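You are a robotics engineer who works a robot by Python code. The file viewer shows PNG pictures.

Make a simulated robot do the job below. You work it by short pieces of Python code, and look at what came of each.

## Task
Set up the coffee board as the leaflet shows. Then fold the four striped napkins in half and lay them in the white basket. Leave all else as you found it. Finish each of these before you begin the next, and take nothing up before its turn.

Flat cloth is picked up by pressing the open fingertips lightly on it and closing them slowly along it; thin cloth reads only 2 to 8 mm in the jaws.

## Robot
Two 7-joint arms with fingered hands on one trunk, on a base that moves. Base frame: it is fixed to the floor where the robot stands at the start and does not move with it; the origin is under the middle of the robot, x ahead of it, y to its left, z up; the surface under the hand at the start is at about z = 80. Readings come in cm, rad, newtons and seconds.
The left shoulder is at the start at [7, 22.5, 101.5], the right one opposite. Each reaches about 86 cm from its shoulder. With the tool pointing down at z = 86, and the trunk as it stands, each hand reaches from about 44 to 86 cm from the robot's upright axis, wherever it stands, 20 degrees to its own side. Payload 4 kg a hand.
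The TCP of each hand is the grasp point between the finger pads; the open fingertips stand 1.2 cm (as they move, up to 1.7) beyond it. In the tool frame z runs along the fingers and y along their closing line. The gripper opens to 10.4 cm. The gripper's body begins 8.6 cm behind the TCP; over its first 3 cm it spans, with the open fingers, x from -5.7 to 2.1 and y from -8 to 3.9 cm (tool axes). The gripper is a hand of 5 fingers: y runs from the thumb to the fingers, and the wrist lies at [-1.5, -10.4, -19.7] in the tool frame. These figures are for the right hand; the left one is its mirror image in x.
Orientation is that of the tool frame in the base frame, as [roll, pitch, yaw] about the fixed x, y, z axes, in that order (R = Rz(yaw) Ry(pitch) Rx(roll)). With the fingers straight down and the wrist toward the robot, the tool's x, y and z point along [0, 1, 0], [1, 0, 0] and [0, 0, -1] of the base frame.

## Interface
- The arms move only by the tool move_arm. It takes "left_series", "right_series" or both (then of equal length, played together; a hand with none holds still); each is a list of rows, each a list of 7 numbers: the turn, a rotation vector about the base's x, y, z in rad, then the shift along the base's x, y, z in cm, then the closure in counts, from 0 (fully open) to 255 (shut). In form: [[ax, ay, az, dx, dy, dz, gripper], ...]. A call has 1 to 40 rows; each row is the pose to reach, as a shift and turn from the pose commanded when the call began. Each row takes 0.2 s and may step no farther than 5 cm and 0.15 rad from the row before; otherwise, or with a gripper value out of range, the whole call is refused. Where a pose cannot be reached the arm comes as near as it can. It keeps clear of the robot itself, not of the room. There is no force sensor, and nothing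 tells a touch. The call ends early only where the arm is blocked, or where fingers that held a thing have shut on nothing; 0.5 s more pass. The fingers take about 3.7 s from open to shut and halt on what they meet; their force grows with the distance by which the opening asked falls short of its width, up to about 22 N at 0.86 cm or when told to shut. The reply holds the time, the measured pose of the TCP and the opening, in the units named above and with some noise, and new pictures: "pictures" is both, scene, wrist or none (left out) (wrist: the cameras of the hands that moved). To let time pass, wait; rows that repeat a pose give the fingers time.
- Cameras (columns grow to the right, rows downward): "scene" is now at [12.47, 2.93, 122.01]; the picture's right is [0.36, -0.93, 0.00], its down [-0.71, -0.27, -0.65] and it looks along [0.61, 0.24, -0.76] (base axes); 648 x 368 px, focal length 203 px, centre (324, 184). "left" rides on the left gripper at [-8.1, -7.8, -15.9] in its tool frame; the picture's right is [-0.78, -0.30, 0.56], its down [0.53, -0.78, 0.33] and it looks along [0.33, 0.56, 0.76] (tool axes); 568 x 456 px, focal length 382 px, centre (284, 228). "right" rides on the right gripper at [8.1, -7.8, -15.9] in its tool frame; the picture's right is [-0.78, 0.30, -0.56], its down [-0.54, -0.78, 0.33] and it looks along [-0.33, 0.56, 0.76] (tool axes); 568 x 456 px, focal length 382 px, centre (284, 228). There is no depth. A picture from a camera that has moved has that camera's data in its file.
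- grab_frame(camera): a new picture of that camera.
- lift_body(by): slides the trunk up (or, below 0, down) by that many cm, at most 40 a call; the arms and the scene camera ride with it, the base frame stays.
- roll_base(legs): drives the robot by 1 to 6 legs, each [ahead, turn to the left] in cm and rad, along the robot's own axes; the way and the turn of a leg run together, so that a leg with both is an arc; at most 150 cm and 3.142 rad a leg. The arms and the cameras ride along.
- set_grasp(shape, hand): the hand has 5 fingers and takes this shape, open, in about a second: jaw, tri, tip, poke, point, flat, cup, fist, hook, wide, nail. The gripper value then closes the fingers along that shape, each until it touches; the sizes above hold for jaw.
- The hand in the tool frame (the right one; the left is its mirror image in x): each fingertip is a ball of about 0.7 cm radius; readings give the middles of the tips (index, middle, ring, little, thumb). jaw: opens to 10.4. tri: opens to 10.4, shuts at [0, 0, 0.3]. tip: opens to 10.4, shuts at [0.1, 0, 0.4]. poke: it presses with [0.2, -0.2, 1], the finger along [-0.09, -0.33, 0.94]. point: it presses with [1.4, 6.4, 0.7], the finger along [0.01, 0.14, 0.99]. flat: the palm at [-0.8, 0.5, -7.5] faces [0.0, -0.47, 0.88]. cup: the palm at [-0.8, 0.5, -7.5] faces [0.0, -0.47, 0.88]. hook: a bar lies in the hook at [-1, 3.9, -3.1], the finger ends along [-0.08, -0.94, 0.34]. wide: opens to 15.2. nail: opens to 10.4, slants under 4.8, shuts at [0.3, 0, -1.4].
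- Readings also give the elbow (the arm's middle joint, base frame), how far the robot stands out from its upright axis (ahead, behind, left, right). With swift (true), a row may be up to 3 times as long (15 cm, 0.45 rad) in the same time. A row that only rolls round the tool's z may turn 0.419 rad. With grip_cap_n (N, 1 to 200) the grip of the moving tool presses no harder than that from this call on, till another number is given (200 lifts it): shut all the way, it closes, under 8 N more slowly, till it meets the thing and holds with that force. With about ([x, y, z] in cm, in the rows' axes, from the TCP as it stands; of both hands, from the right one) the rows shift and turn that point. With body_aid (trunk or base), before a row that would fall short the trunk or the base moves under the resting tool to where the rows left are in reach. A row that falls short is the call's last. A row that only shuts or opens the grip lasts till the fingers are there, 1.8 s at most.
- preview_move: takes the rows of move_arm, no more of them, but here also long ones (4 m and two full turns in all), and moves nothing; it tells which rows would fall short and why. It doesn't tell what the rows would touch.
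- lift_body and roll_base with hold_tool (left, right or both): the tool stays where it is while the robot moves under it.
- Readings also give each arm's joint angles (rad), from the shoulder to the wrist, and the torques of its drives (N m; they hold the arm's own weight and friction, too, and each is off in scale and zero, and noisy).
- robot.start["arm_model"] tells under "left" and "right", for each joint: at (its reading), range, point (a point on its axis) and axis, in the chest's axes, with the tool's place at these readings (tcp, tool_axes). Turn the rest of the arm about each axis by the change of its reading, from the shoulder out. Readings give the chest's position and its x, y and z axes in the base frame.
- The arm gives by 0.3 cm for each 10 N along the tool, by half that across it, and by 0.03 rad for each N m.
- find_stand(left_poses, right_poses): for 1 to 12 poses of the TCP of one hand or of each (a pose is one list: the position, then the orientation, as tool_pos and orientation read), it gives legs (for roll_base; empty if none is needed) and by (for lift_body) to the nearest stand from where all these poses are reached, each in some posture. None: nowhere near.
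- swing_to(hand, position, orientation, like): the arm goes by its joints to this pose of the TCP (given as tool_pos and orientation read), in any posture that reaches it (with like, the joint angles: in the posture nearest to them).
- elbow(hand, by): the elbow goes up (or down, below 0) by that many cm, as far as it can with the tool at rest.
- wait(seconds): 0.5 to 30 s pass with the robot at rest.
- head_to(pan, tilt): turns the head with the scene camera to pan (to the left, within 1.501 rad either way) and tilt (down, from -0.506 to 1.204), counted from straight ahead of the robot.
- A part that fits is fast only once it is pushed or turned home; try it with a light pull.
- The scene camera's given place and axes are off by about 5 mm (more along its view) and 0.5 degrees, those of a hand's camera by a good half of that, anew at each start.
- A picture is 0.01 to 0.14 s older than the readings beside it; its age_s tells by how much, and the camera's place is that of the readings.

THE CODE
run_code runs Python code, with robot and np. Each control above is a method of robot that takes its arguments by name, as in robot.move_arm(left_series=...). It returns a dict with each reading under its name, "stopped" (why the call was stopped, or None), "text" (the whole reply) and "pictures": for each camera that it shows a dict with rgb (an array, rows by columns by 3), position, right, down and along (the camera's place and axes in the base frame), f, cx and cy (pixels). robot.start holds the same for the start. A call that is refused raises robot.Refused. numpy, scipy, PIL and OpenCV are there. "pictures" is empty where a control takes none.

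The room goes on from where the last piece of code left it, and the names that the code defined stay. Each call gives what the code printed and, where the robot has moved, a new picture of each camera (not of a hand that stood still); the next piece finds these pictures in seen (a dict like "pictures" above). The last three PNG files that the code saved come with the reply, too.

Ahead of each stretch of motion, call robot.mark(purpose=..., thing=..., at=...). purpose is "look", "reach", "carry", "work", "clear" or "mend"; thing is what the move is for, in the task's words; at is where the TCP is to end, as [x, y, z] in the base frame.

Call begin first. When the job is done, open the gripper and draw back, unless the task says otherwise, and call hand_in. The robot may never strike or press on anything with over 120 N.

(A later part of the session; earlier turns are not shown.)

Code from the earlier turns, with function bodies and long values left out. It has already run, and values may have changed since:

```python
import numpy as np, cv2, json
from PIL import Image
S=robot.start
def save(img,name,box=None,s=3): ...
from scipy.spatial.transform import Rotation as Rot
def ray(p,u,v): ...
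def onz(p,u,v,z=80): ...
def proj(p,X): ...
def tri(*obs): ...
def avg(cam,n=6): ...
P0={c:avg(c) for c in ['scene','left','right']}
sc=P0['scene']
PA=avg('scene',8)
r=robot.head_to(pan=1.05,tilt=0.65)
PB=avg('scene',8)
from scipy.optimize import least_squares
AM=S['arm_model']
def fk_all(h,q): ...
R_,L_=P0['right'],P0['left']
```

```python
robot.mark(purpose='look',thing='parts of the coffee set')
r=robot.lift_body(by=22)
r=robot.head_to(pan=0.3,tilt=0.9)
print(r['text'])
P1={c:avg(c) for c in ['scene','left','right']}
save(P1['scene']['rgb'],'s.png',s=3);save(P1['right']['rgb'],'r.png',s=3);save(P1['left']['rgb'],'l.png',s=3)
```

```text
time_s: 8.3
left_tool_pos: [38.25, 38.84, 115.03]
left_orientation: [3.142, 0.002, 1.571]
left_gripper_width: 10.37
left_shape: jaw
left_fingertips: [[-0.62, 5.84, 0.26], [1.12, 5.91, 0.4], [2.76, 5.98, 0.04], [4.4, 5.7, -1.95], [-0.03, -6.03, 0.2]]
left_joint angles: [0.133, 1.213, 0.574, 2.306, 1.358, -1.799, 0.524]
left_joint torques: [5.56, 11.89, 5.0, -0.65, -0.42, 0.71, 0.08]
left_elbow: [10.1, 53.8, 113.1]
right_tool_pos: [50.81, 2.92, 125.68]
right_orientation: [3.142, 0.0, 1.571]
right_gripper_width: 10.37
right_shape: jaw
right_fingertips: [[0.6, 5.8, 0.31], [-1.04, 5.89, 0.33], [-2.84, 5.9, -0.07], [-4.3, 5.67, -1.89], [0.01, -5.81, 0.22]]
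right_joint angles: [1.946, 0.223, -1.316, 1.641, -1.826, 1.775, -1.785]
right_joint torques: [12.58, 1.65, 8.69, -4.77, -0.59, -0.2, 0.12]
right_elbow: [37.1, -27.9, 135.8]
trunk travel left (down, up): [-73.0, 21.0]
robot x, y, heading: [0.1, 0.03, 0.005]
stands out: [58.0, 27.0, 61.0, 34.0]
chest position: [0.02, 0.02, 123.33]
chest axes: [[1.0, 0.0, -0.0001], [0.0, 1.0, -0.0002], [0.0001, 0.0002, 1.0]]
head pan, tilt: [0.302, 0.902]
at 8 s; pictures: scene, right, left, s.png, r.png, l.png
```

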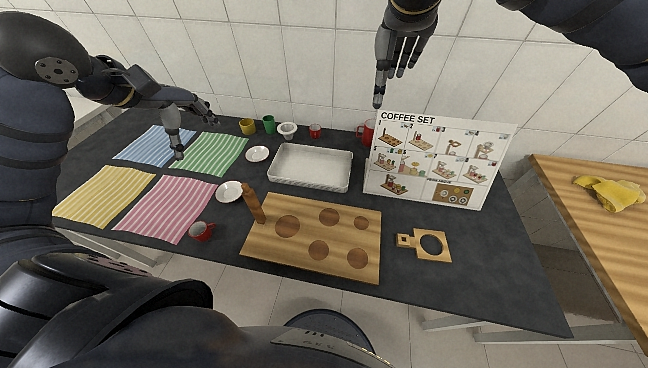

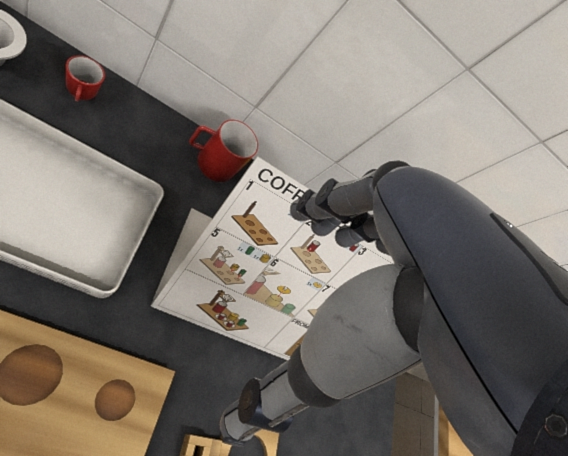

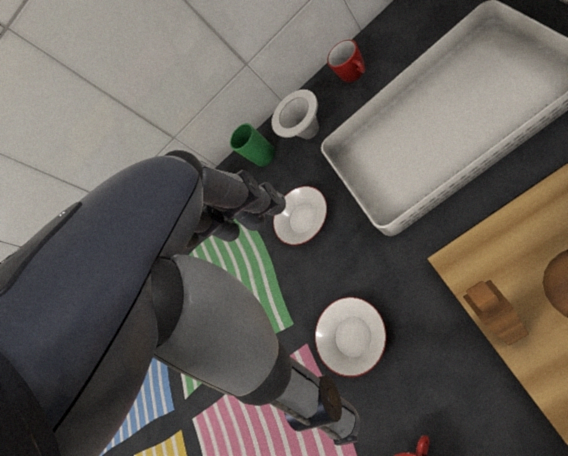

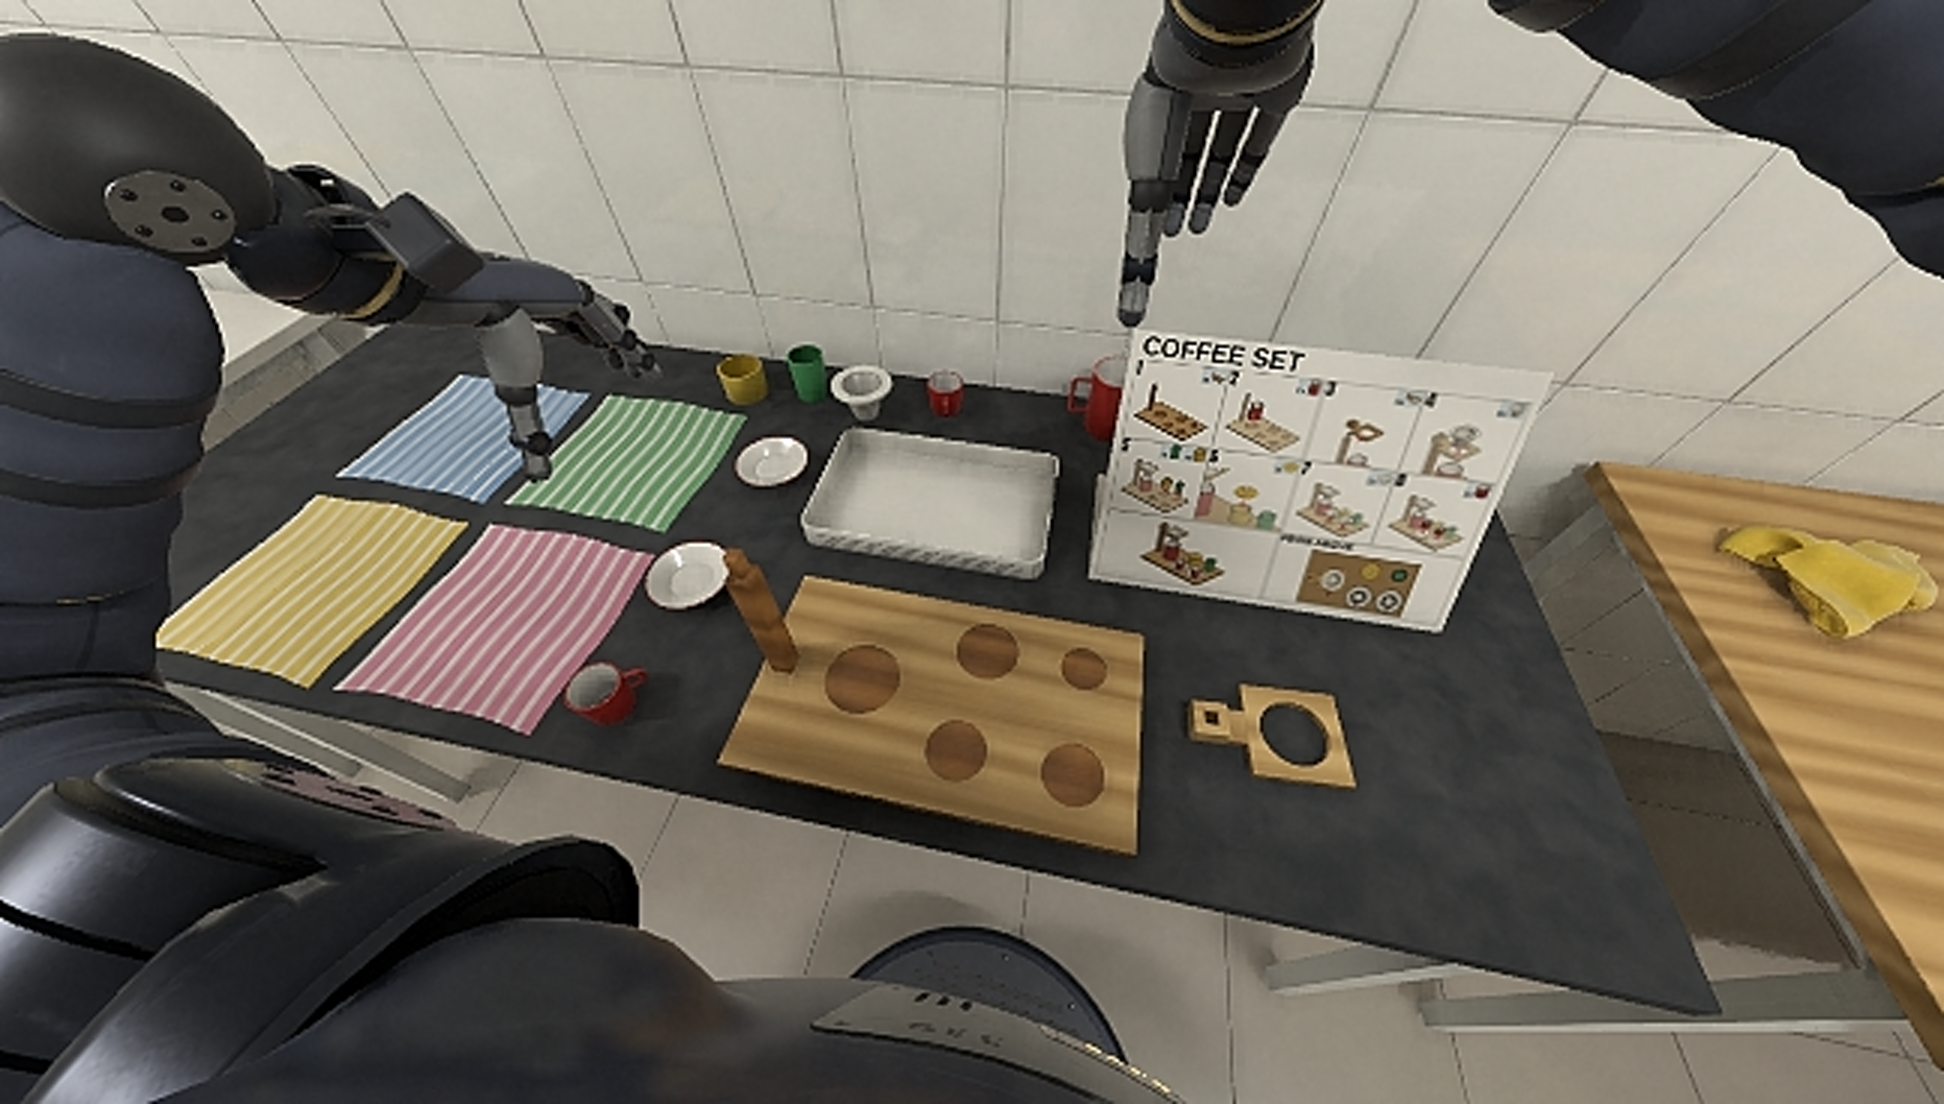

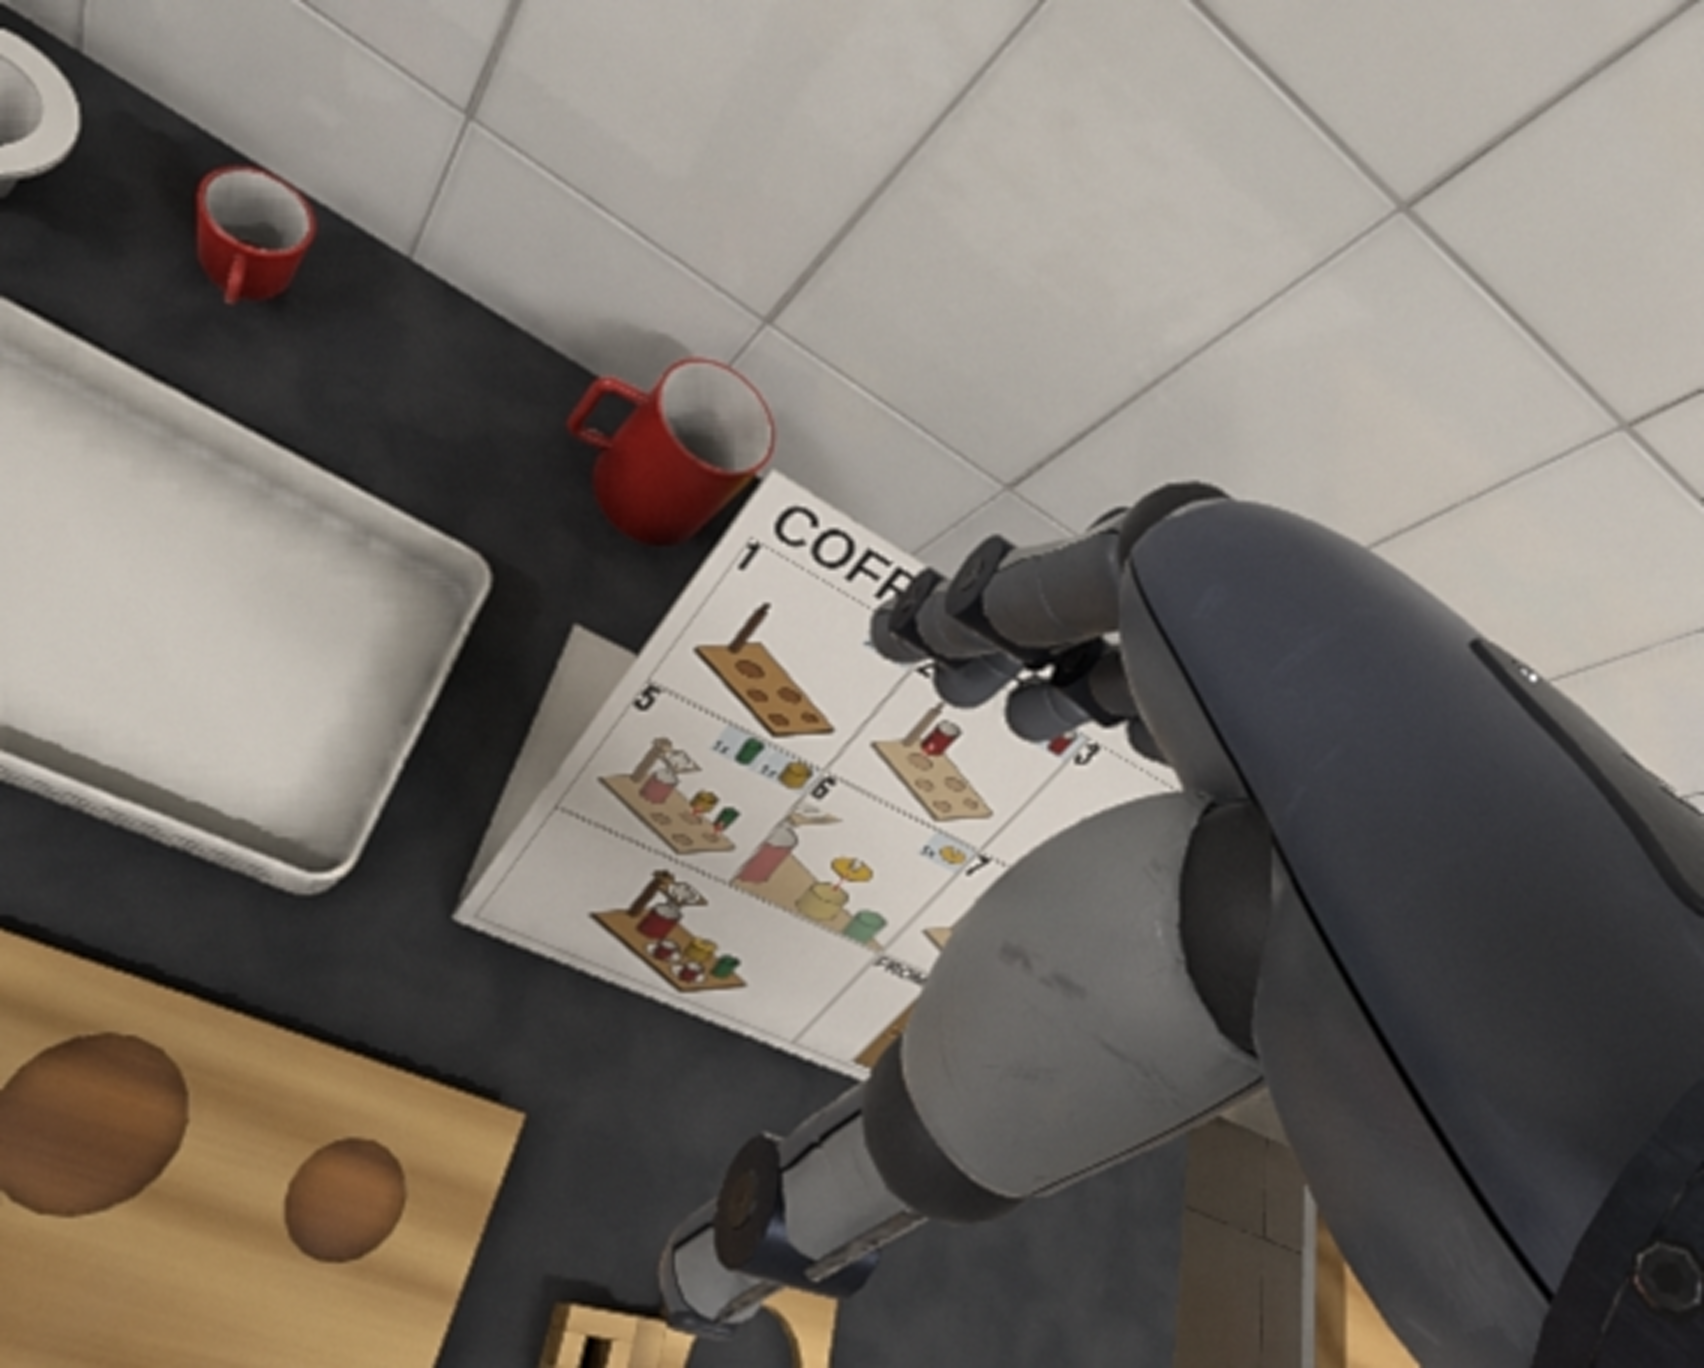

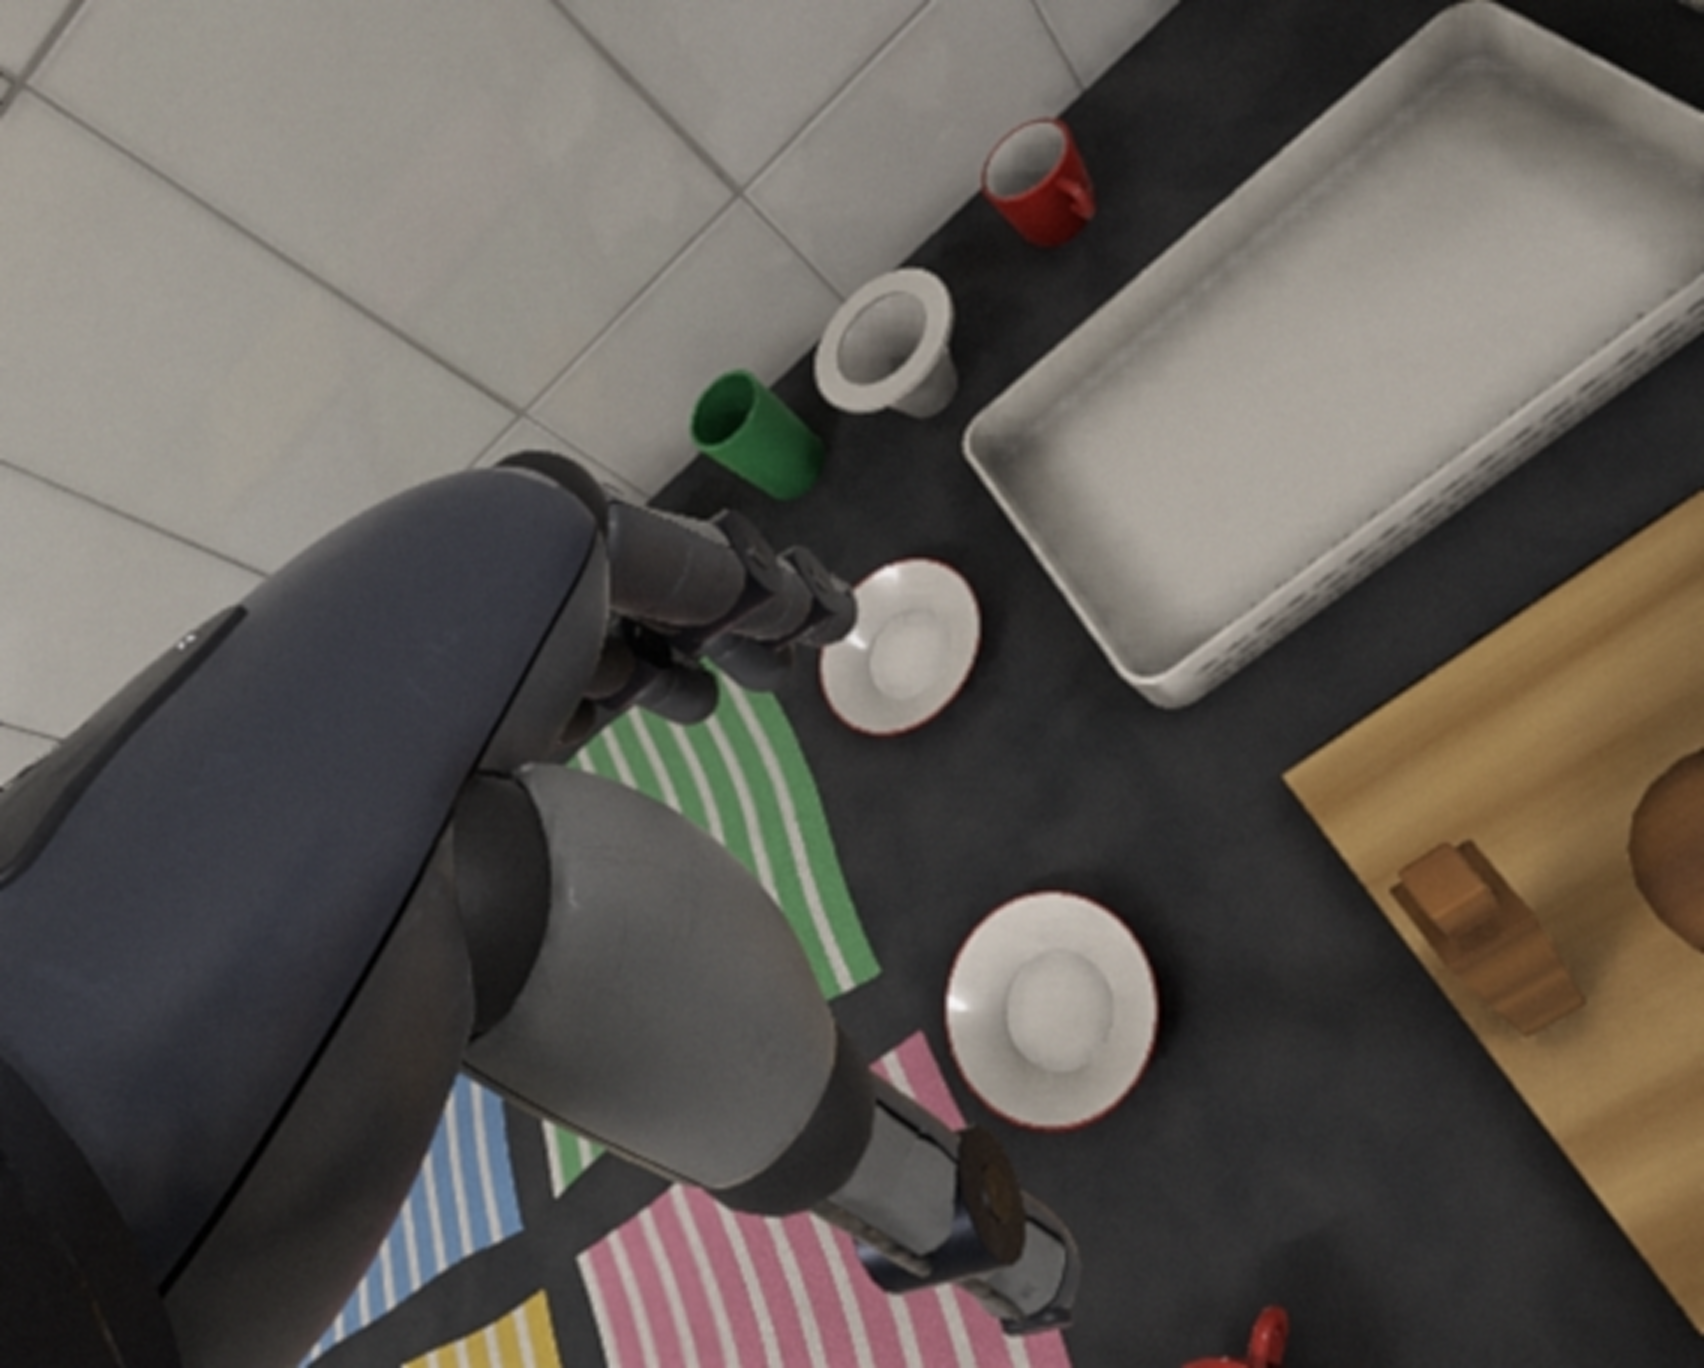

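```python
from scipy.ndimage import map_coordinates, gaussian_filter
V={}
def addv(name,p,cam): p=dict(p);p['cam']=cam;V[name]=p;return p
addv('s0',P0['scene'],'scene');addv('sA',PA,'scene');addv('sB',PB,'scene');addv('s1',P1['scene'],'scene')
addv('l0',P0['left'],'left');addv('l1',P1['left'],'left');addv('r0',P0['right'],'right');addv('r1',P1['right'],'right')
CAL={c:np.zeros(6) for c in ['scene','left','right']}
def cv(name,cal=None):
    p=V[name] if isinstance(name,str) else name
    c=(cal or CAL)[p['cam']]
    B=np.stack([p['right'],p['down'],p['along']],1)
    U,_,Wt=np.linalg.svd(B);B=U@Wt
    B2=B@Rot.from_rotvec(c[3:]).as_matrix()
    q=dict(p);q['position']=np.array(p['position'])+B@c[:3];q['right'],q['down'],q['along']=B2.T
    return q
def T(*obs):
    X,e=tri(*[(cv(n),u/3,v/3) for n,u,v in obs]);return X,np.abs(e).max()
print('FL',T(('s0',800,466),('s1',804,576),('l1',1283,777)))
print('FR',T(('s0',1237,551),('s1',1144,636),('r0',733,1085),('r1',525,1114)))
print('NL',T(('s0',657,668),('s1',720,763)));print('NR',T(('s0',1237,826),('s1',1137,853)))
print('leafTL',T(('r0',1177,83),('r1',771,470),('s1',1136,330)),'BL',T(('r0',620,812),('r1',453,917)),'TR',T(('s0',1845,214),('s1',1553,373)),'BR',T(('s0',1647,572),('s1',1442,632)),'back',T(('r0',751,447),('r1',577,625)))
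print('pot',T(('r0',938,168),('r1',716,415)),'handle top',T(('r0',800,117),('r1',603,385)),'handle low',T(('r0',743,192),('r1',576,425)))
print('cup2',T(('r1',256,212),('l1',1026,160),('s1',945,379)))
print('drip',T(('l0',612,58),('l1',882,338),('s1',861,383)))
print('green',T(('l0',421,168),('l1',724,408),('s1',805,354)))
print('yellow',T(('l0',328,378),('s0',751,254),('s1',740,366)))
print('sau2',T(('l1',901,646),('s0',774,349),('s1',770,461)))
print('sau1',T(('l1',1052,1010),('sB',1062,561),('s1',687,575)))
print('cup1',T(('s0',505,563),('sB',928,594),('s1',594,685)))
print('post top',T(('l0',1012,335),('l1',1443,875)))
print('post shoulder',T(('l0',1088,655),('l1',1455,975)))
print('wall',T(('r0',989,66),('r1',765,322)),T(('l0',197,198),('l1',523,413)))
print('basket',T(('r0',655,360),('r1',490,578)),T(('l0',703,178),('l1',966,445)),T(('l0',870,443),('l1',1135,680)))
```

```text
FL (array([48.92, 35.25, 82.17]), np.float64(2.3))
FR (array([53.16, -6.36, 82.04]), np.float64(3.6))
NL (array([25.27, 32.72, 82.52]), np.float64(0.1))
NR (array([29.65, -8.37, 81.6 ]), np.float64(0.4))
leafTL (array([ 75.03,   2.77, 106.61]), np.float64(2.4)) BL (array([60.99,  0.58, 79.69]), np.float64(0.3)) TR (array([ 85.94, -42.32, 102.91]), np.float64(2.2)) BR (array([ 65.26, -40.21,  80.24]), np.float64(0.3)) back (array([80.  ,  2.63, 79.94]), np.float64(0.4))
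pot (array([91.86,  2.99, 89.66]), np.float64(0.2)) handle top (array([89.47,  9.29, 88.48]), np.float64(0.0)) handle low (array([90.68,  9.22, 82.5 ]), np.float64(0.5))
cup2 (array([86.56, 29.11, 86.35]), np.float64(4.1))
drip (array([81.5 , 41.07, 86.64]), np.float64(2.7))
green (array([83.89, 51.29, 88.12]), np.float64(2.4))
yellow (array([81.36, 62.23, 85.32]), np.float64(1.9))
sau2 (array([65.4 , 48.74, 82.93]), np.float64(2.7))
sau1 (array([44.63, 48.97, 82.43]), np.float64(2.7))
cup1 (array([27.96, 48.7 , 84.76]), np.float64(0.5))
post top (array([ 37.7 ,  31.46, 101.83]), np.float64(0.2))
post shoulder (array([36.07, 32.58, 99.49]), np.float64(0.9))
wall (array([99.99,  3.24, 90.59]), np.float64(0.2)) (array([93.73, 63.99, 90.82]), np.float64(0.1))
basket (array([77.34,  8.57, 83.52]), np.float64(0.6)) (array([73.88, 40.1 , 83.85]), np.float64(0.2)) (array([55.79, 38.26, 84.16]), np.float64(0.4))
at 8 s; pictures: none, as the robot has not moved
```

```python
PTS={
'FL':[('s0',800,466),('s1',804,576),('l1',1283,777),('sB',1181,623)],
'FR':[('s0',1237,551),('s1',1144,636),('r0',733,1085),('r1',525,1114),('sA',802,712),('sB',1793,1057)],
'NL':[('s0',657,668),('s1',720,763),('sB',986,742)],
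'NR':[('s0',1237,826),('s1',1137,853),('sA',924,971)],
'lTL':[('r0',1177,83),('r1',771,470),('s1',1136,330)],
'lBL':[('r0',620,812),('r1',453,917),('s0',1159,488),('s1',1089,577),('sA',703,694),('sB',1655,878)],
'lBR':[('s0',1647,572),('s1',1442,632),('sA',1053,559)],
'lback':[('r0',751,447),('r1',577,625),('sB',1715,739)],
'w1':[('r0',989,66),('r1',765,322)],
'w2':[('l0',197,198),('l1',523,413),('s0',773,175)],
'w3':[('r1',468,118),('l1',1020,0),('s0',1057,205),('s1',999,320),('sB',1597,468)],
'w4':[('l1',740,194),('s0',907,191),('s1',872,307),('sB',1407,405)],
'g1':[('l1',881,970),('s1',664,531),('s0',637,417)],
'p1':[('l1',920,1032),('s1',655,556)],
'p2':[('l1',577,1255),('s1',491,525),('s0',435,401),('sB',932,455)],
'b1':[('l1',524,1230),('s1',485,502),('s0',435,379)],
'y1':[('l1',543,1290),('s1',468,523),('s0',411,400)],
'pot':[('r0',938,168),('r1',716,415)],
'cup2':[('r1',256,212),('l1',1026,160),('s1',945,379),('s0',986,272),('sB',1467,515)],
'drip':[('l0',612,58),('l1',882,338),('s1',861,383),('s0',887,270)],
'green':[('l0',421,168),('l1',724,408),('s1',805,354),('s0',824,238)],
'yellow':[('l0',328,378),('s0',751,254),('s1',740,366)],
'sau2':[('l1',901,646),('s0',774,349),('s1',770,461)],
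'sau1':[('l1',1052,1010),('sB',1062,561),('s1',687,575)],
'hole':[('s0',1338,655),('s1',1211,718),('sA',917,743)],
}
PTS['w3']=[o for o in PTS['w3'] if o[0]!='l1']
def bundle(PTS,verbose=True):
    names=list(PTS);X0=np.array([T(*PTS[n])[0] for n in names])
    cams=['scene','left','right']
    def un(x): return {c:x[6*i:6*i+6] for i,c in enumerate(cams)},x[18:].reshape(-1,3)
    def res(x):
        cal,X=un(x);vs={n:cv(n,cal) for n in V};r=[]
        for n,Xi in zip(names,X):
            for vn,u,v in PTS[n]: r+=list((proj(vs[vn],Xi)-[u/3,v/3])/0.5)
        for c in cams:
            k=1 if c=='scene' else 0.6
            r+=list(cal[c][:3]/(0.4*k))+list(cal[c][3:]/(0.007*k))
        return np.array(r)
    o=least_squares(res,np.r_[np.zeros(18),X0.ravel()],loss='soft_l1')
    cal,X=un(o.x)
    for c in cams: print(c,cal[c][:3],np.degrees(cal[c][3:]))
    for n,Xi in zip(names,X): print(n,Xi,[(vn,np.round(proj(cv(vn,cal),Xi)-[u/3,v/3],1).tolist()) for vn,u,v in PTS[n]])
    return cal,dict(zip(names,X))
cal,XP=bundle(PTS)
```

```text
scene [-0.11  0.06 -0.08] [-0.1   0.31  0.26]
left [-0.08  0.11  0.07] [-0.17 -0.1   0.03]
right [-0.35 -0.09 -0.04] [ 0.01 -0.29  0.05]
FL [49.29 35.41 81.49] [('s0', [-0.2, -0.1]), ('s1', [0.4, 0.0]), ('l1', [0.0, -0.1]), ('sB', [-0.4, 0.1])]
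FR [53.26 -6.38 81.41] [('s0', [-0.0, 0.2]), ('s1', [0.0, -0.5]), ('r0', [-0.0, -0.1]), ('r1', [-0.1, 0.2]), ('sA', [-0.4, -0.3]), ('sB', [-0.0, 0.3])]
NL [25.35 32.86 82.09] [('s0', [-0.1, 0.4]), ('s1', [-0.2, -0.1]), ('sB', [0.5, -0.1])]
NR [29.18 -8.36 81.91] [('s0', [0.0, 0.7]), ('s1', [-0.7, 0.0]), ('sA', [-0.1, -0.7])]
lTL [ 75.48   2.93 106.06] [('r0', [-0.1, -0.0]), ('r1', [0.2, 0.1]), ('s1', [-0.8, -0.1])]
lBL [60.62  1.27 80.02] [('r0', [0.1, 0.1]), ('r1', [-0.0, -0.0]), ('s0', [0.3, -0.1]), ('s1', [-0.1, 0.1]), ('sA', [0.7, 0.2]), ('sB', [-0.2, -0.5])]
lBR [ 64.92 -40.68  80.15] [('s0', [0.1, 0.2]), ('s1', [-0.3, -0.2]), ('sA', [0.2, -0.2])]
lback [79.68  3.31 79.89] [('r0', [-0.1, 0.0]), ('r1', [-0.3, -0.2]), ('sB', [0.5, 0.2])]
w1 [99.78  3.81 90.34] [('r0', [-0.3, -0.2]), ('r1', [0.4, 0.3])]
w2 [93.55 64.31 90.79] [('l0', [-0.1, 0.0]), ('l1', [0.0, -0.0]), ('s0', [0.2, 0.2])]
w3 [96.94 23.85 91.06] [('r1', [0.2, -0.0]), ('s0', [-1.3, -0.2]), ('s1', [-0.6, 0.3]), ('sB', [0.3, 0.3])]
w4 [95.38 44.15 90.84] [('l1', [0.0, -0.1]), ('s0', [-0.0, -0.5]), ('s1', [0.3, -0.0]), ('sB', [-1.4, 0.5])]
g1 [51.26 57.68 80.19] [('l1', [-0.1, 0.2]), ('s1', [0.2, 0.3]), ('s0', [0.3, -0.4])]
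p1 [47.72 57.08 79.43] [('l1', [-0.0, 0.0]), ('s1', [0.0, -0.0])]
p2 [45.75 82.13 79.58] [('l1', [0.0, 0.2]), ('s1', [-0.5, -0.2]), ('s0', [0.8, 0.1]), ('sB', [0.4, -0.1])]
b1 [48.39 85.33 80.15] [('l1', [0.1, -0.5]), ('s1', [-0.8, 0.4]), ('s0', [-0.3, 0.0])]
y1 [44.9  85.03 79.66] [('l1', [-0.0, 0.0]), ('s1', [-0.2, 0.3]), ('s0', [0.3, -0.2])]
pot [91.6   3.58 89.48] [('r0', [0.0, 0.0]), ('r1', [-0.0, -0.0])]
cup2 [87.21 29.46 85.34] [('r1', [-0.0, -0.0]), ('l1', [-0.1, 0.0]), ('s1', [-0.1, 0.9]), ('s0', [0.1, 0.3]), ('sB', [0.4, -0.6])]
drip [82.79 41.52 85.6 ] [('l0', [-0.1, -0.1]), ('l1', [-0.0, 0.2]), ('s1', [0.2, 0.1]), ('s0', [0.3, 0.1])]
green [85.03 51.91 87.26] [('l0', [0.1, -0.2]), ('l1', [-0.2, 0.2]), ('s1', [-0.1, 0.1]), ('s0', [0.0, 0.0])]
yellow [82.89 63.15 84.42] [('l0', [0.3, -0.0]), ('s0', [-0.5, -0.3]), ('s1', [-0.1, -0.3])]
sau2 [66.28 49.14 81.98] [('l1', [-0.0, 0.2]), ('s0', [0.1, -0.3]), ('s1', [0.5, 0.1])]
sau1 [44.95 49.23 81.81] [('l1', [-0.0, -0.0]), ('sB', [-0.3, -0.3]), ('s1', [0.4, 0.2])]
hole [ 44.5  -14.19  82.39] [('s0', [0.1, -0.3]), ('s1', [-0.1, -0.1]), ('sA', [0.2, 0.5])]
at 8 s; pictures: none, as the robot has not moved
```

```python
CAL.update(cal)
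def samp(img,uv):
    return np.stack([map_coordinates(img[...,k],[uv[...,1]-0.5,uv[...,0]-0.5],order=1,mode='nearest') for k in range(img.shape[2])],-1)
_sm={}
def smo(vn,sig=0.6):
    key=(vn,sig,id(V[vn]['rgb']))
    if key not in _sm: _sm[key]=gaussian_filter(V[vn]['rgb'].astype(float),(sig,sig,0))
    return _sm[key]
def edges(vn,X,Tn,w=3,thr=3,feat=None):
    p=cv(vn);uv=proj(p,X);t=proj(p,X+Tn*0.01)-uv;t/=np.linalg.norm(t,axis=1)[:,None]+1e-12;n=np.stack([t[:,1],-t[:,0]],1)
    s=np.arange(-w,w+0.01,0.25);pr=samp(smo(vn),uv[:,None]+n[:,None]*s[None,:,None])
    if feat is not None: pr=feat(pr)[...,None]
    g=np.linalg.norm(np.gradient(pr,0.25,axis=1),axis=2);g=gaussian_filter(g,(0,1.5))
    i=g.argmax(1);H,W=p['rgb'].shape[:2]
    ok=(i>0)&(i<len(s)-1)&(g.max(1)>thr)&(uv[:,0]>2)&(uv[:,0]<W-2)&(uv[:,1]>2)&(uv[:,1]<H-2)
    ii=np.clip(i,1,len(s)-2);k=np.arange(len(i));a,b,c=g[k,ii-1],g[k,ii],g[k,ii+1]
    off=s[ii]+0.25*np.clip(0.5*(a-c)/(a-2*b+c-1e-9),-1,1)
    return uv+n*off[:,None],n,ok
def circ(x,a0=0,a1=360,n=72):
    a=np.radians(np.linspace(a0,a1,n,endpoint=False))
    return np.stack([x[0]+x[3]*np.cos(a),x[1]+x[3]*np.sin(a),x[2]+0*a],1),np.stack([-np.sin(a),np.cos(a),0*a],1)
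def fit(model,x0,views,free=None,ws=(4,3,2,1.5),feat=None,thr=3,wts=None):
    x=np.array(x0,float);free=list(range(len(x))) if free is None else free
    for w in ws:
        E={vn:edges(vn,*model(x,vn),w=w,feat=feat,thr=thr) for vn in views};cvs={vn:cv(vn) for vn in views}
        def res(f):
            y=x.copy();y[free]=f
            return np.concatenate([(((proj(cvs[vn],model(y,vn)[0])-E[vn][0])*E[vn][1]).sum(1))[E[vn][2]]*(wts or {}).get(vn,1) for vn in views]+[(f-np.array(x0,float)[free])*0.02])
        o=least_squares(res,x[free],loss='cauchy',f_scale=0.4);x[free]=o.x
    return x,round(float(np.median(np.abs(o.fun))),2),len(o.fun)
def fitc(x0,views,free=None,arc=(0,360),**k): return fit(lambda x,vn:circ(x,*arc),x0,views,free,**k)
def over(vn,curves,box=None,s=4,pad=25,pts=None):
    p=cv(vn);uvs=[proj(p,c) for c in curves];H,W=p['rgb'].shape[:2]
    if box is None:
        a=np.concatenate(uvs);box=[int(max(0,a[:,0].min()-pad)),int(max(0,a[:,1].min()-pad)),int(min(W,a[:,0].max()+pad)),int(min(H,a[:,1].max()+pad))]
    im=cv2.resize(p['rgb'][box[1]:box[3],box[0]:box[2]],None,fx=s,fy=s,interpolation=cv2.INTER_CUBIC).copy()
    for uv in uvs:
        for q in uv: cv2.circle(im,(int((q[0]-box[0])*s),int((q[1]-box[1])*s)),1,(0,255,255),-1)
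    cv2.putText(im,f'{vn} {box[0]},{box[1]} x{s}',(3,14),0,0.45,(255,255,0),1)
    return im
def mont(ims,name,W=1900):
    rows=[];cur=[];w=0
    for im in ims:
        if w+im.shape[1]>W and cur: rows.append(cur);cur=[];w=0
        cur.append(im);w+=im.shape[1]
    rows.append(cur);Hs=[max(i.shape[0] for i in r) for r in rows];Wm=max(sum(i.shape[1] for i in r) for r in rows)
    out=np.zeros((sum(Hs),Wm,3),np.uint8);y=0
    for r,h in zip(rows,Hs):
        x=0
        for im in r: out[y:y+im.shape[0],x:x+im.shape[1]]=im;x+=im.shape[1]
        y+=h
    Image.fromarray(out).save(name)
C={}
spec={'rP':([38.3,23.2,81.6,4.2],['s0','s1','sB','sA']),'rY':([45.7,10.8,81.6,3.5],['s0','s1','sA','sB','r0','r1']),'rG':([46.7,-0.2,81.6,2.5],['s0','s1','sA','sB','r0','r1']),
'rS1':([33.6,10.6,81.6,3.2],['s0','s1','sA','sB']),'rS2':([34.8,-1.3,81.6,3.2],['s0','s1','sA']),
'sau1':([44.95,49.23,81.8,5.1],['l1','l0','s1']),'sau2':([66.28,49.14,82,5.1],['l1','l0','s1','s0']),
'pot':([91.6,3.58,89.5,4.2],['r0','r1']),'cup2':([87.2,29.46,85.3,3.2],['r1','l1']),'drip':([82.8,41.5,85.6,4.8],['l0','l1','s1']),
'green':([85,51.9,87.3,2.6],['l0','l1']),'yellow':([82.9,63.15,84.4,3.4],['l0','s0','s1']),'ring':([45.7,-22.6,81,3.5],['s0','s1','sA'])}
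ims=[]
for n,(x0,vs) in spec.items():
    x,e,k=fitc(x0,vs,ws=(3,2,1.5));C[n]=x;print(n,x,e,k)
    for vn in vs[:2]: ims.append(over(vn,[circ(x,n=36)[0]],s=4,pad=14))
mont(ims,'m.png')
```

```text
rP [38.33 22.88 81.75  4.18] 0.15 258
rY [45.88 10.53 81.49  3.58] 0.22 403
rG [46.9  -0.45 81.39  2.59] 0.18 435
rS1 [33.62 10.46 81.77  3.18] 0.16 268
rS2 [34.63 -1.42 82.04  3.16] 0.19 220
sau1 [45.21 49.41 81.85  5.11] 0.1 174
sau2 [66.7  49.4  81.76  5.13] 0.15 261
pot [91.32  3.5  89.63  3.71] 0.11 135
cup2 [87.4  29.5  85.09  2.62] 0.22 125
drip [83.17 41.67 85.21  4.78] 0.18 177
green [84.79 51.87 87.48  2.48] 0.12 148
yellow [82.25 62.77 84.84  3.04] 0.18 187
ring [ 46.03 -23.1   81.06   3.51] 0.13 217
at 8 s; pictures: m.png
```

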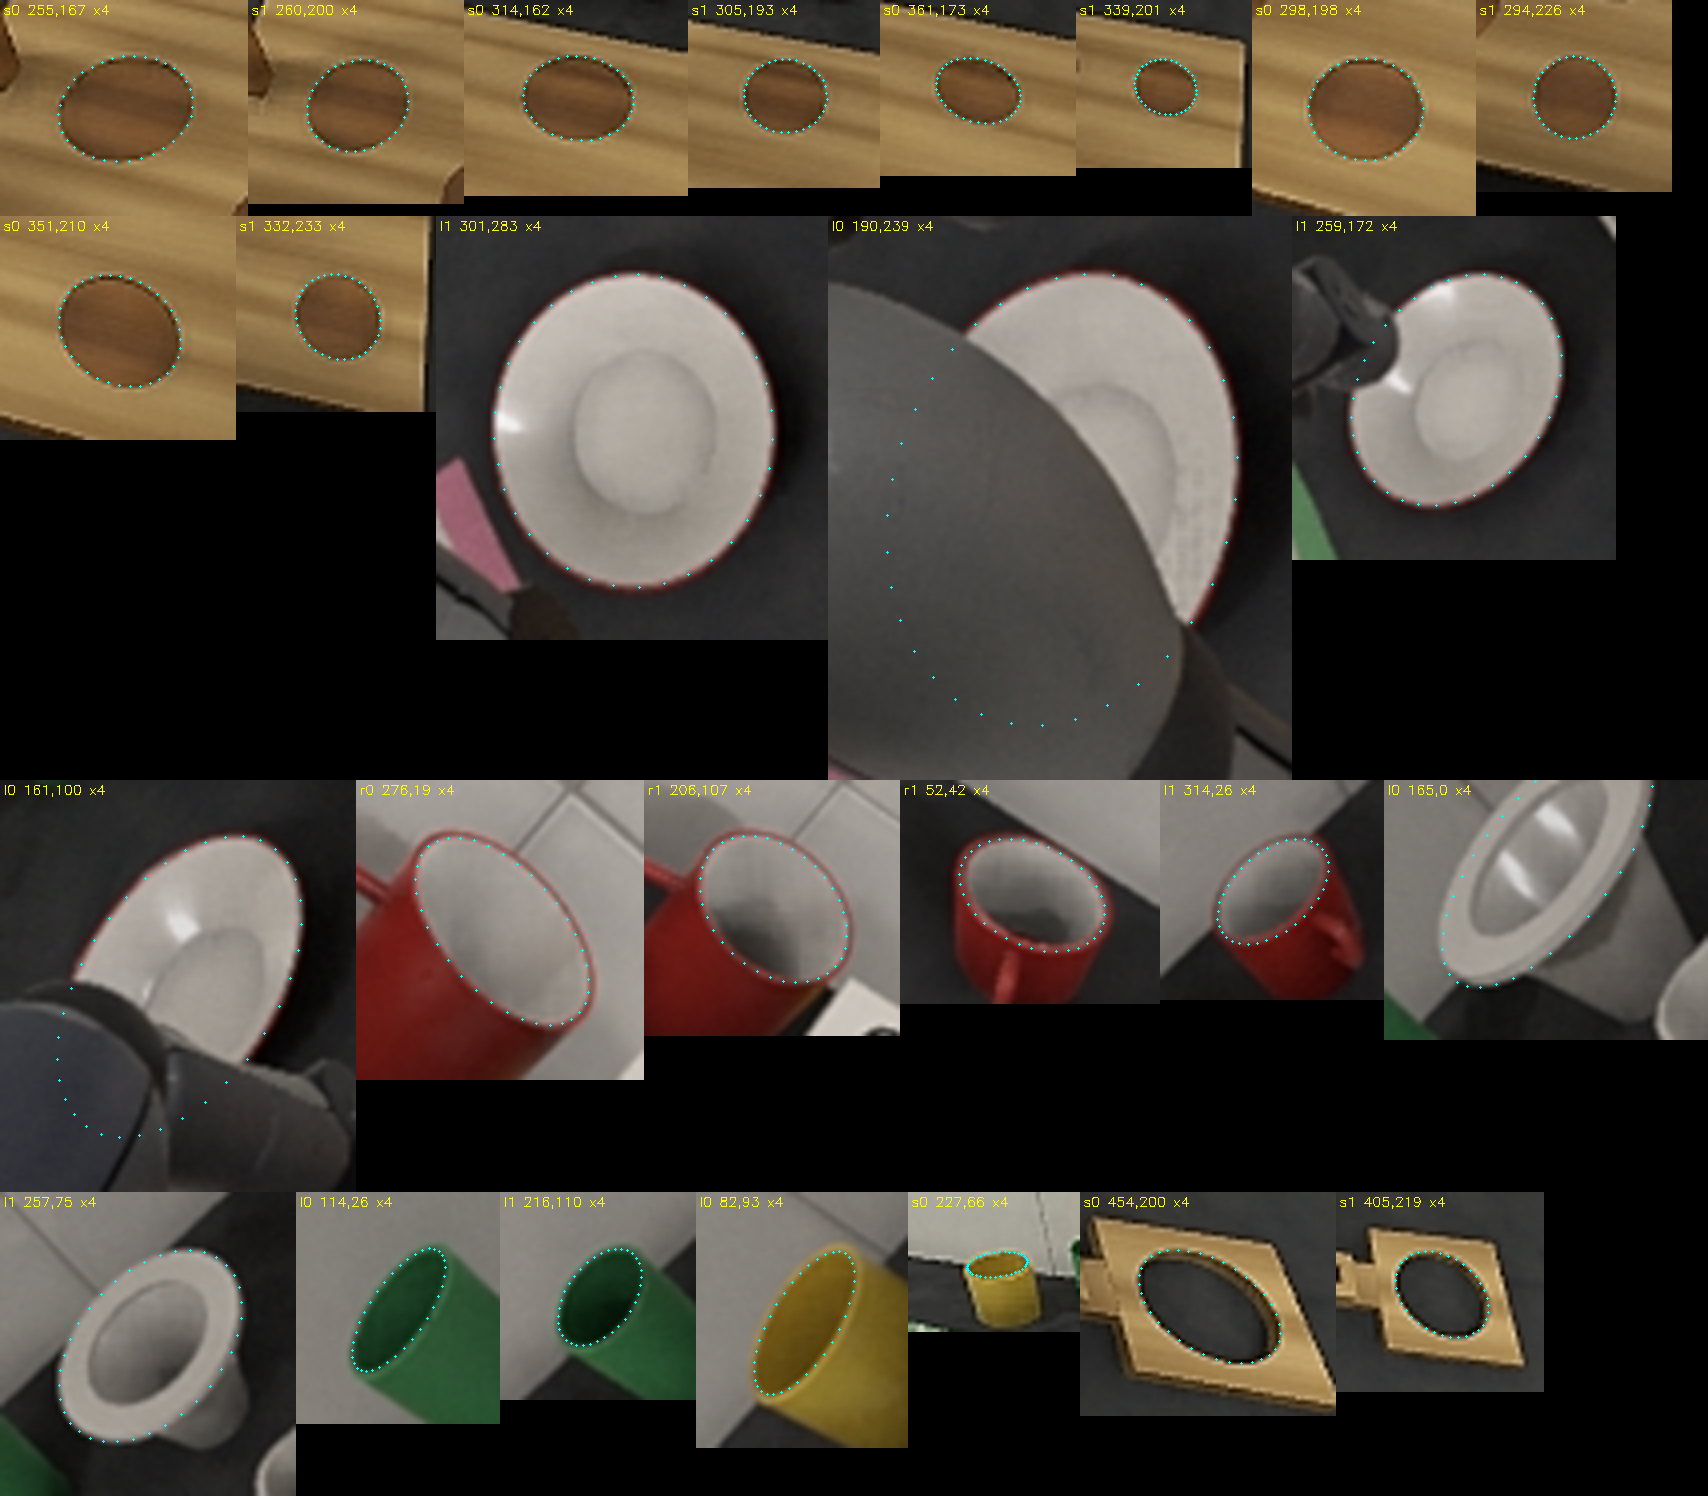

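```python
def seg(a,b,r0,r1,n=4): return [list(np.array(a)*(1-t)+np.array(b)*t)+[r0*(1-t)+r1*t] for t in np.linspace(0,1,n)]
def handsph(h,op=10.4):
    k=op/10.4;ty=0.7+5.2*k;sp=[]
    for xm,xt,zt in [(1.0,0.6,0.3),(-1.0,-1.1,0.4),(-2.9,-2.8,0),(-4.7,-4.3,-1.9)]:
        pip=[(xm+xt)/2,4.2+2.2*k,-3.3+min(zt,0)*0.6]
        sp+=seg([xm,3.2,-7.2],pip,1.2,1.0,3)+seg(pip,[xt,ty,zt],1.0,0.72,4)[1:]
    ip=[0.1,-2.3-3.2*k,-2.3];mc=[0.3,-3.2-1.5*k,-5.3]
    sp+=seg([0.2,-3,-9.5],mc,2.0,1.3,3)+seg(mc,ip,1.2,1.0,3)[1:]+seg(ip,[0,-0.8-5.2*k,0.2],1.0,0.72,3)[1:]
    for x in (0.3,-1.7,-3.8): sp+=seg([x,2,-8.2],[x*0.9-0.2,-3.2,-11],1.9,2.0,4)
    sp+=seg([-1.5,-5,-12.6],[-1.5,-10.45,-19.72],3.6,4.5,4)
    sp+=[[8.3,-8.2,-16.8,3.0]]+seg([2,-7.5,-16],[6.5,-8.2,-17],1.5,1.5,3)
    sp=np.array(sp)
    if h=='left': sp[:,0]*=-1
    return sp
def armsph(h,q,cp,ch,op=10.4):
    p,R,pts,ax=fk_all(h,q);hs=handsph(h,op)
    sp=np.r_[np.c_[hs[:,:3]@R.T+p,hs[:,3]],np.array(seg(pts[5],pts[3],4.3,5,10)+seg(pts[3],pts[1],5.5,6.5,8))]
    Rz=Rot.from_euler('z',ch).as_matrix();sp[:,:3]=sp[:,:3]@Rz.T+cp
    return sp
def drawsph(vn,sp,s=3):
    p=cv(vn);im=cv2.resize(p['rgb'],None,fx=s,fy=s,interpolation=cv2.INTER_CUBIC).copy()
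    for x in sp:
        d=x[:3]-p['position'];L=np.linalg.norm(d)
        if d@p['along']<x[3]*1.5+1: continue
        a=np.cross(d,[0.1,0.2,1]);a/=np.linalg.norm(a);b=np.cross(d/L,a);t=np.linspace(0,6.3,24)
        uv=proj(p,x[:3]+x[3]*(np.outer(np.cos(t),a)+np.outer(np.sin(t),b)))
        cv2.polylines(im,[(uv*s).astype(np.int32)],True,(0,255,255),1)
    return im
sp=np.r_[armsph('left',S['left_joint angles'],S['chest position'],0),armsph('right',S['right_joint angles'],S['chest position'],0)]
Image.fromarray(drawsph('s0',sp)).save('a.png');Image.fromarray(drawsph('sA',sp)).save('b.png');Image.fromarray(drawsph('l0',sp,2)).save('c.png')
print('handle',T(('r0',800,117),('r1',603,385)),T(('r0',743,192),('r1',576,425)))
print('base front',T(('s0',1020,985),('s1',1007,955)))
a=cv('s0');b=cv('s1');b['position']=b['position']-[0,0,21.85]
print('chest label',tri((a,938/3,1043/3),(b,903/3,996/3)),tri((a,830/3,1068/3),(b,811/3,1025/3)))
print(robot.preview_move(left_series=[[0,0,0,20,0,-10,0]]))
print(robot.find_stand(left_poses=[[91.3,3.5,87,3.142,0,0]]))
```

```text
handle (array([89.21,  9.87, 88.33]), np.float64(0.3)) (array([90.4 ,  9.82, 82.37]), np.float64(0.2))
base front (array([ 27.49,  -1.2 , -17.5 ]), np.float64(0.3))
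chest label (array([ 12.47,   3.65, 108.86]), [array([-0.3,  1.1]), array([ 0.2, -1.1])]) (array([ 11.25,   6.28, 102.36]), [array([ 0.2, -0.4]), array([-0.2,  0.4])])
{'stopped': None, 'text': 'every row is in reach\nleft fingertips at the last pose, as now bent (base frame): [[64.0, 38.2, 104.7], [64.1, 39.9, 104.6], [64.2, 41.6, 105.0], [63.9, 43.1, 106.9], [52.3, 38.8, 104.8]]', 'every row is in reach': '', 'left fingertips at the last pose, as now bent (base frame)': [[64.0, 38.2, 104.7], [64.1, 39.9, 104.6], [64.2, 41.6, 105.0], [63.9, 43.1, 106.9], [52.3, 38.8, 104.8]], 'pictures': {}}
{'stopped': None, 'text': 'legs: [[22.5, 0.0], [0.0, -0.524]]\nby: -10.0', 'legs': [[22.5, 0.0], [0.0, -0.524]], 'by': -10.0, 'pictures': {}}
at 8 s; pictures: scene, a.png, b.png, c.png
```

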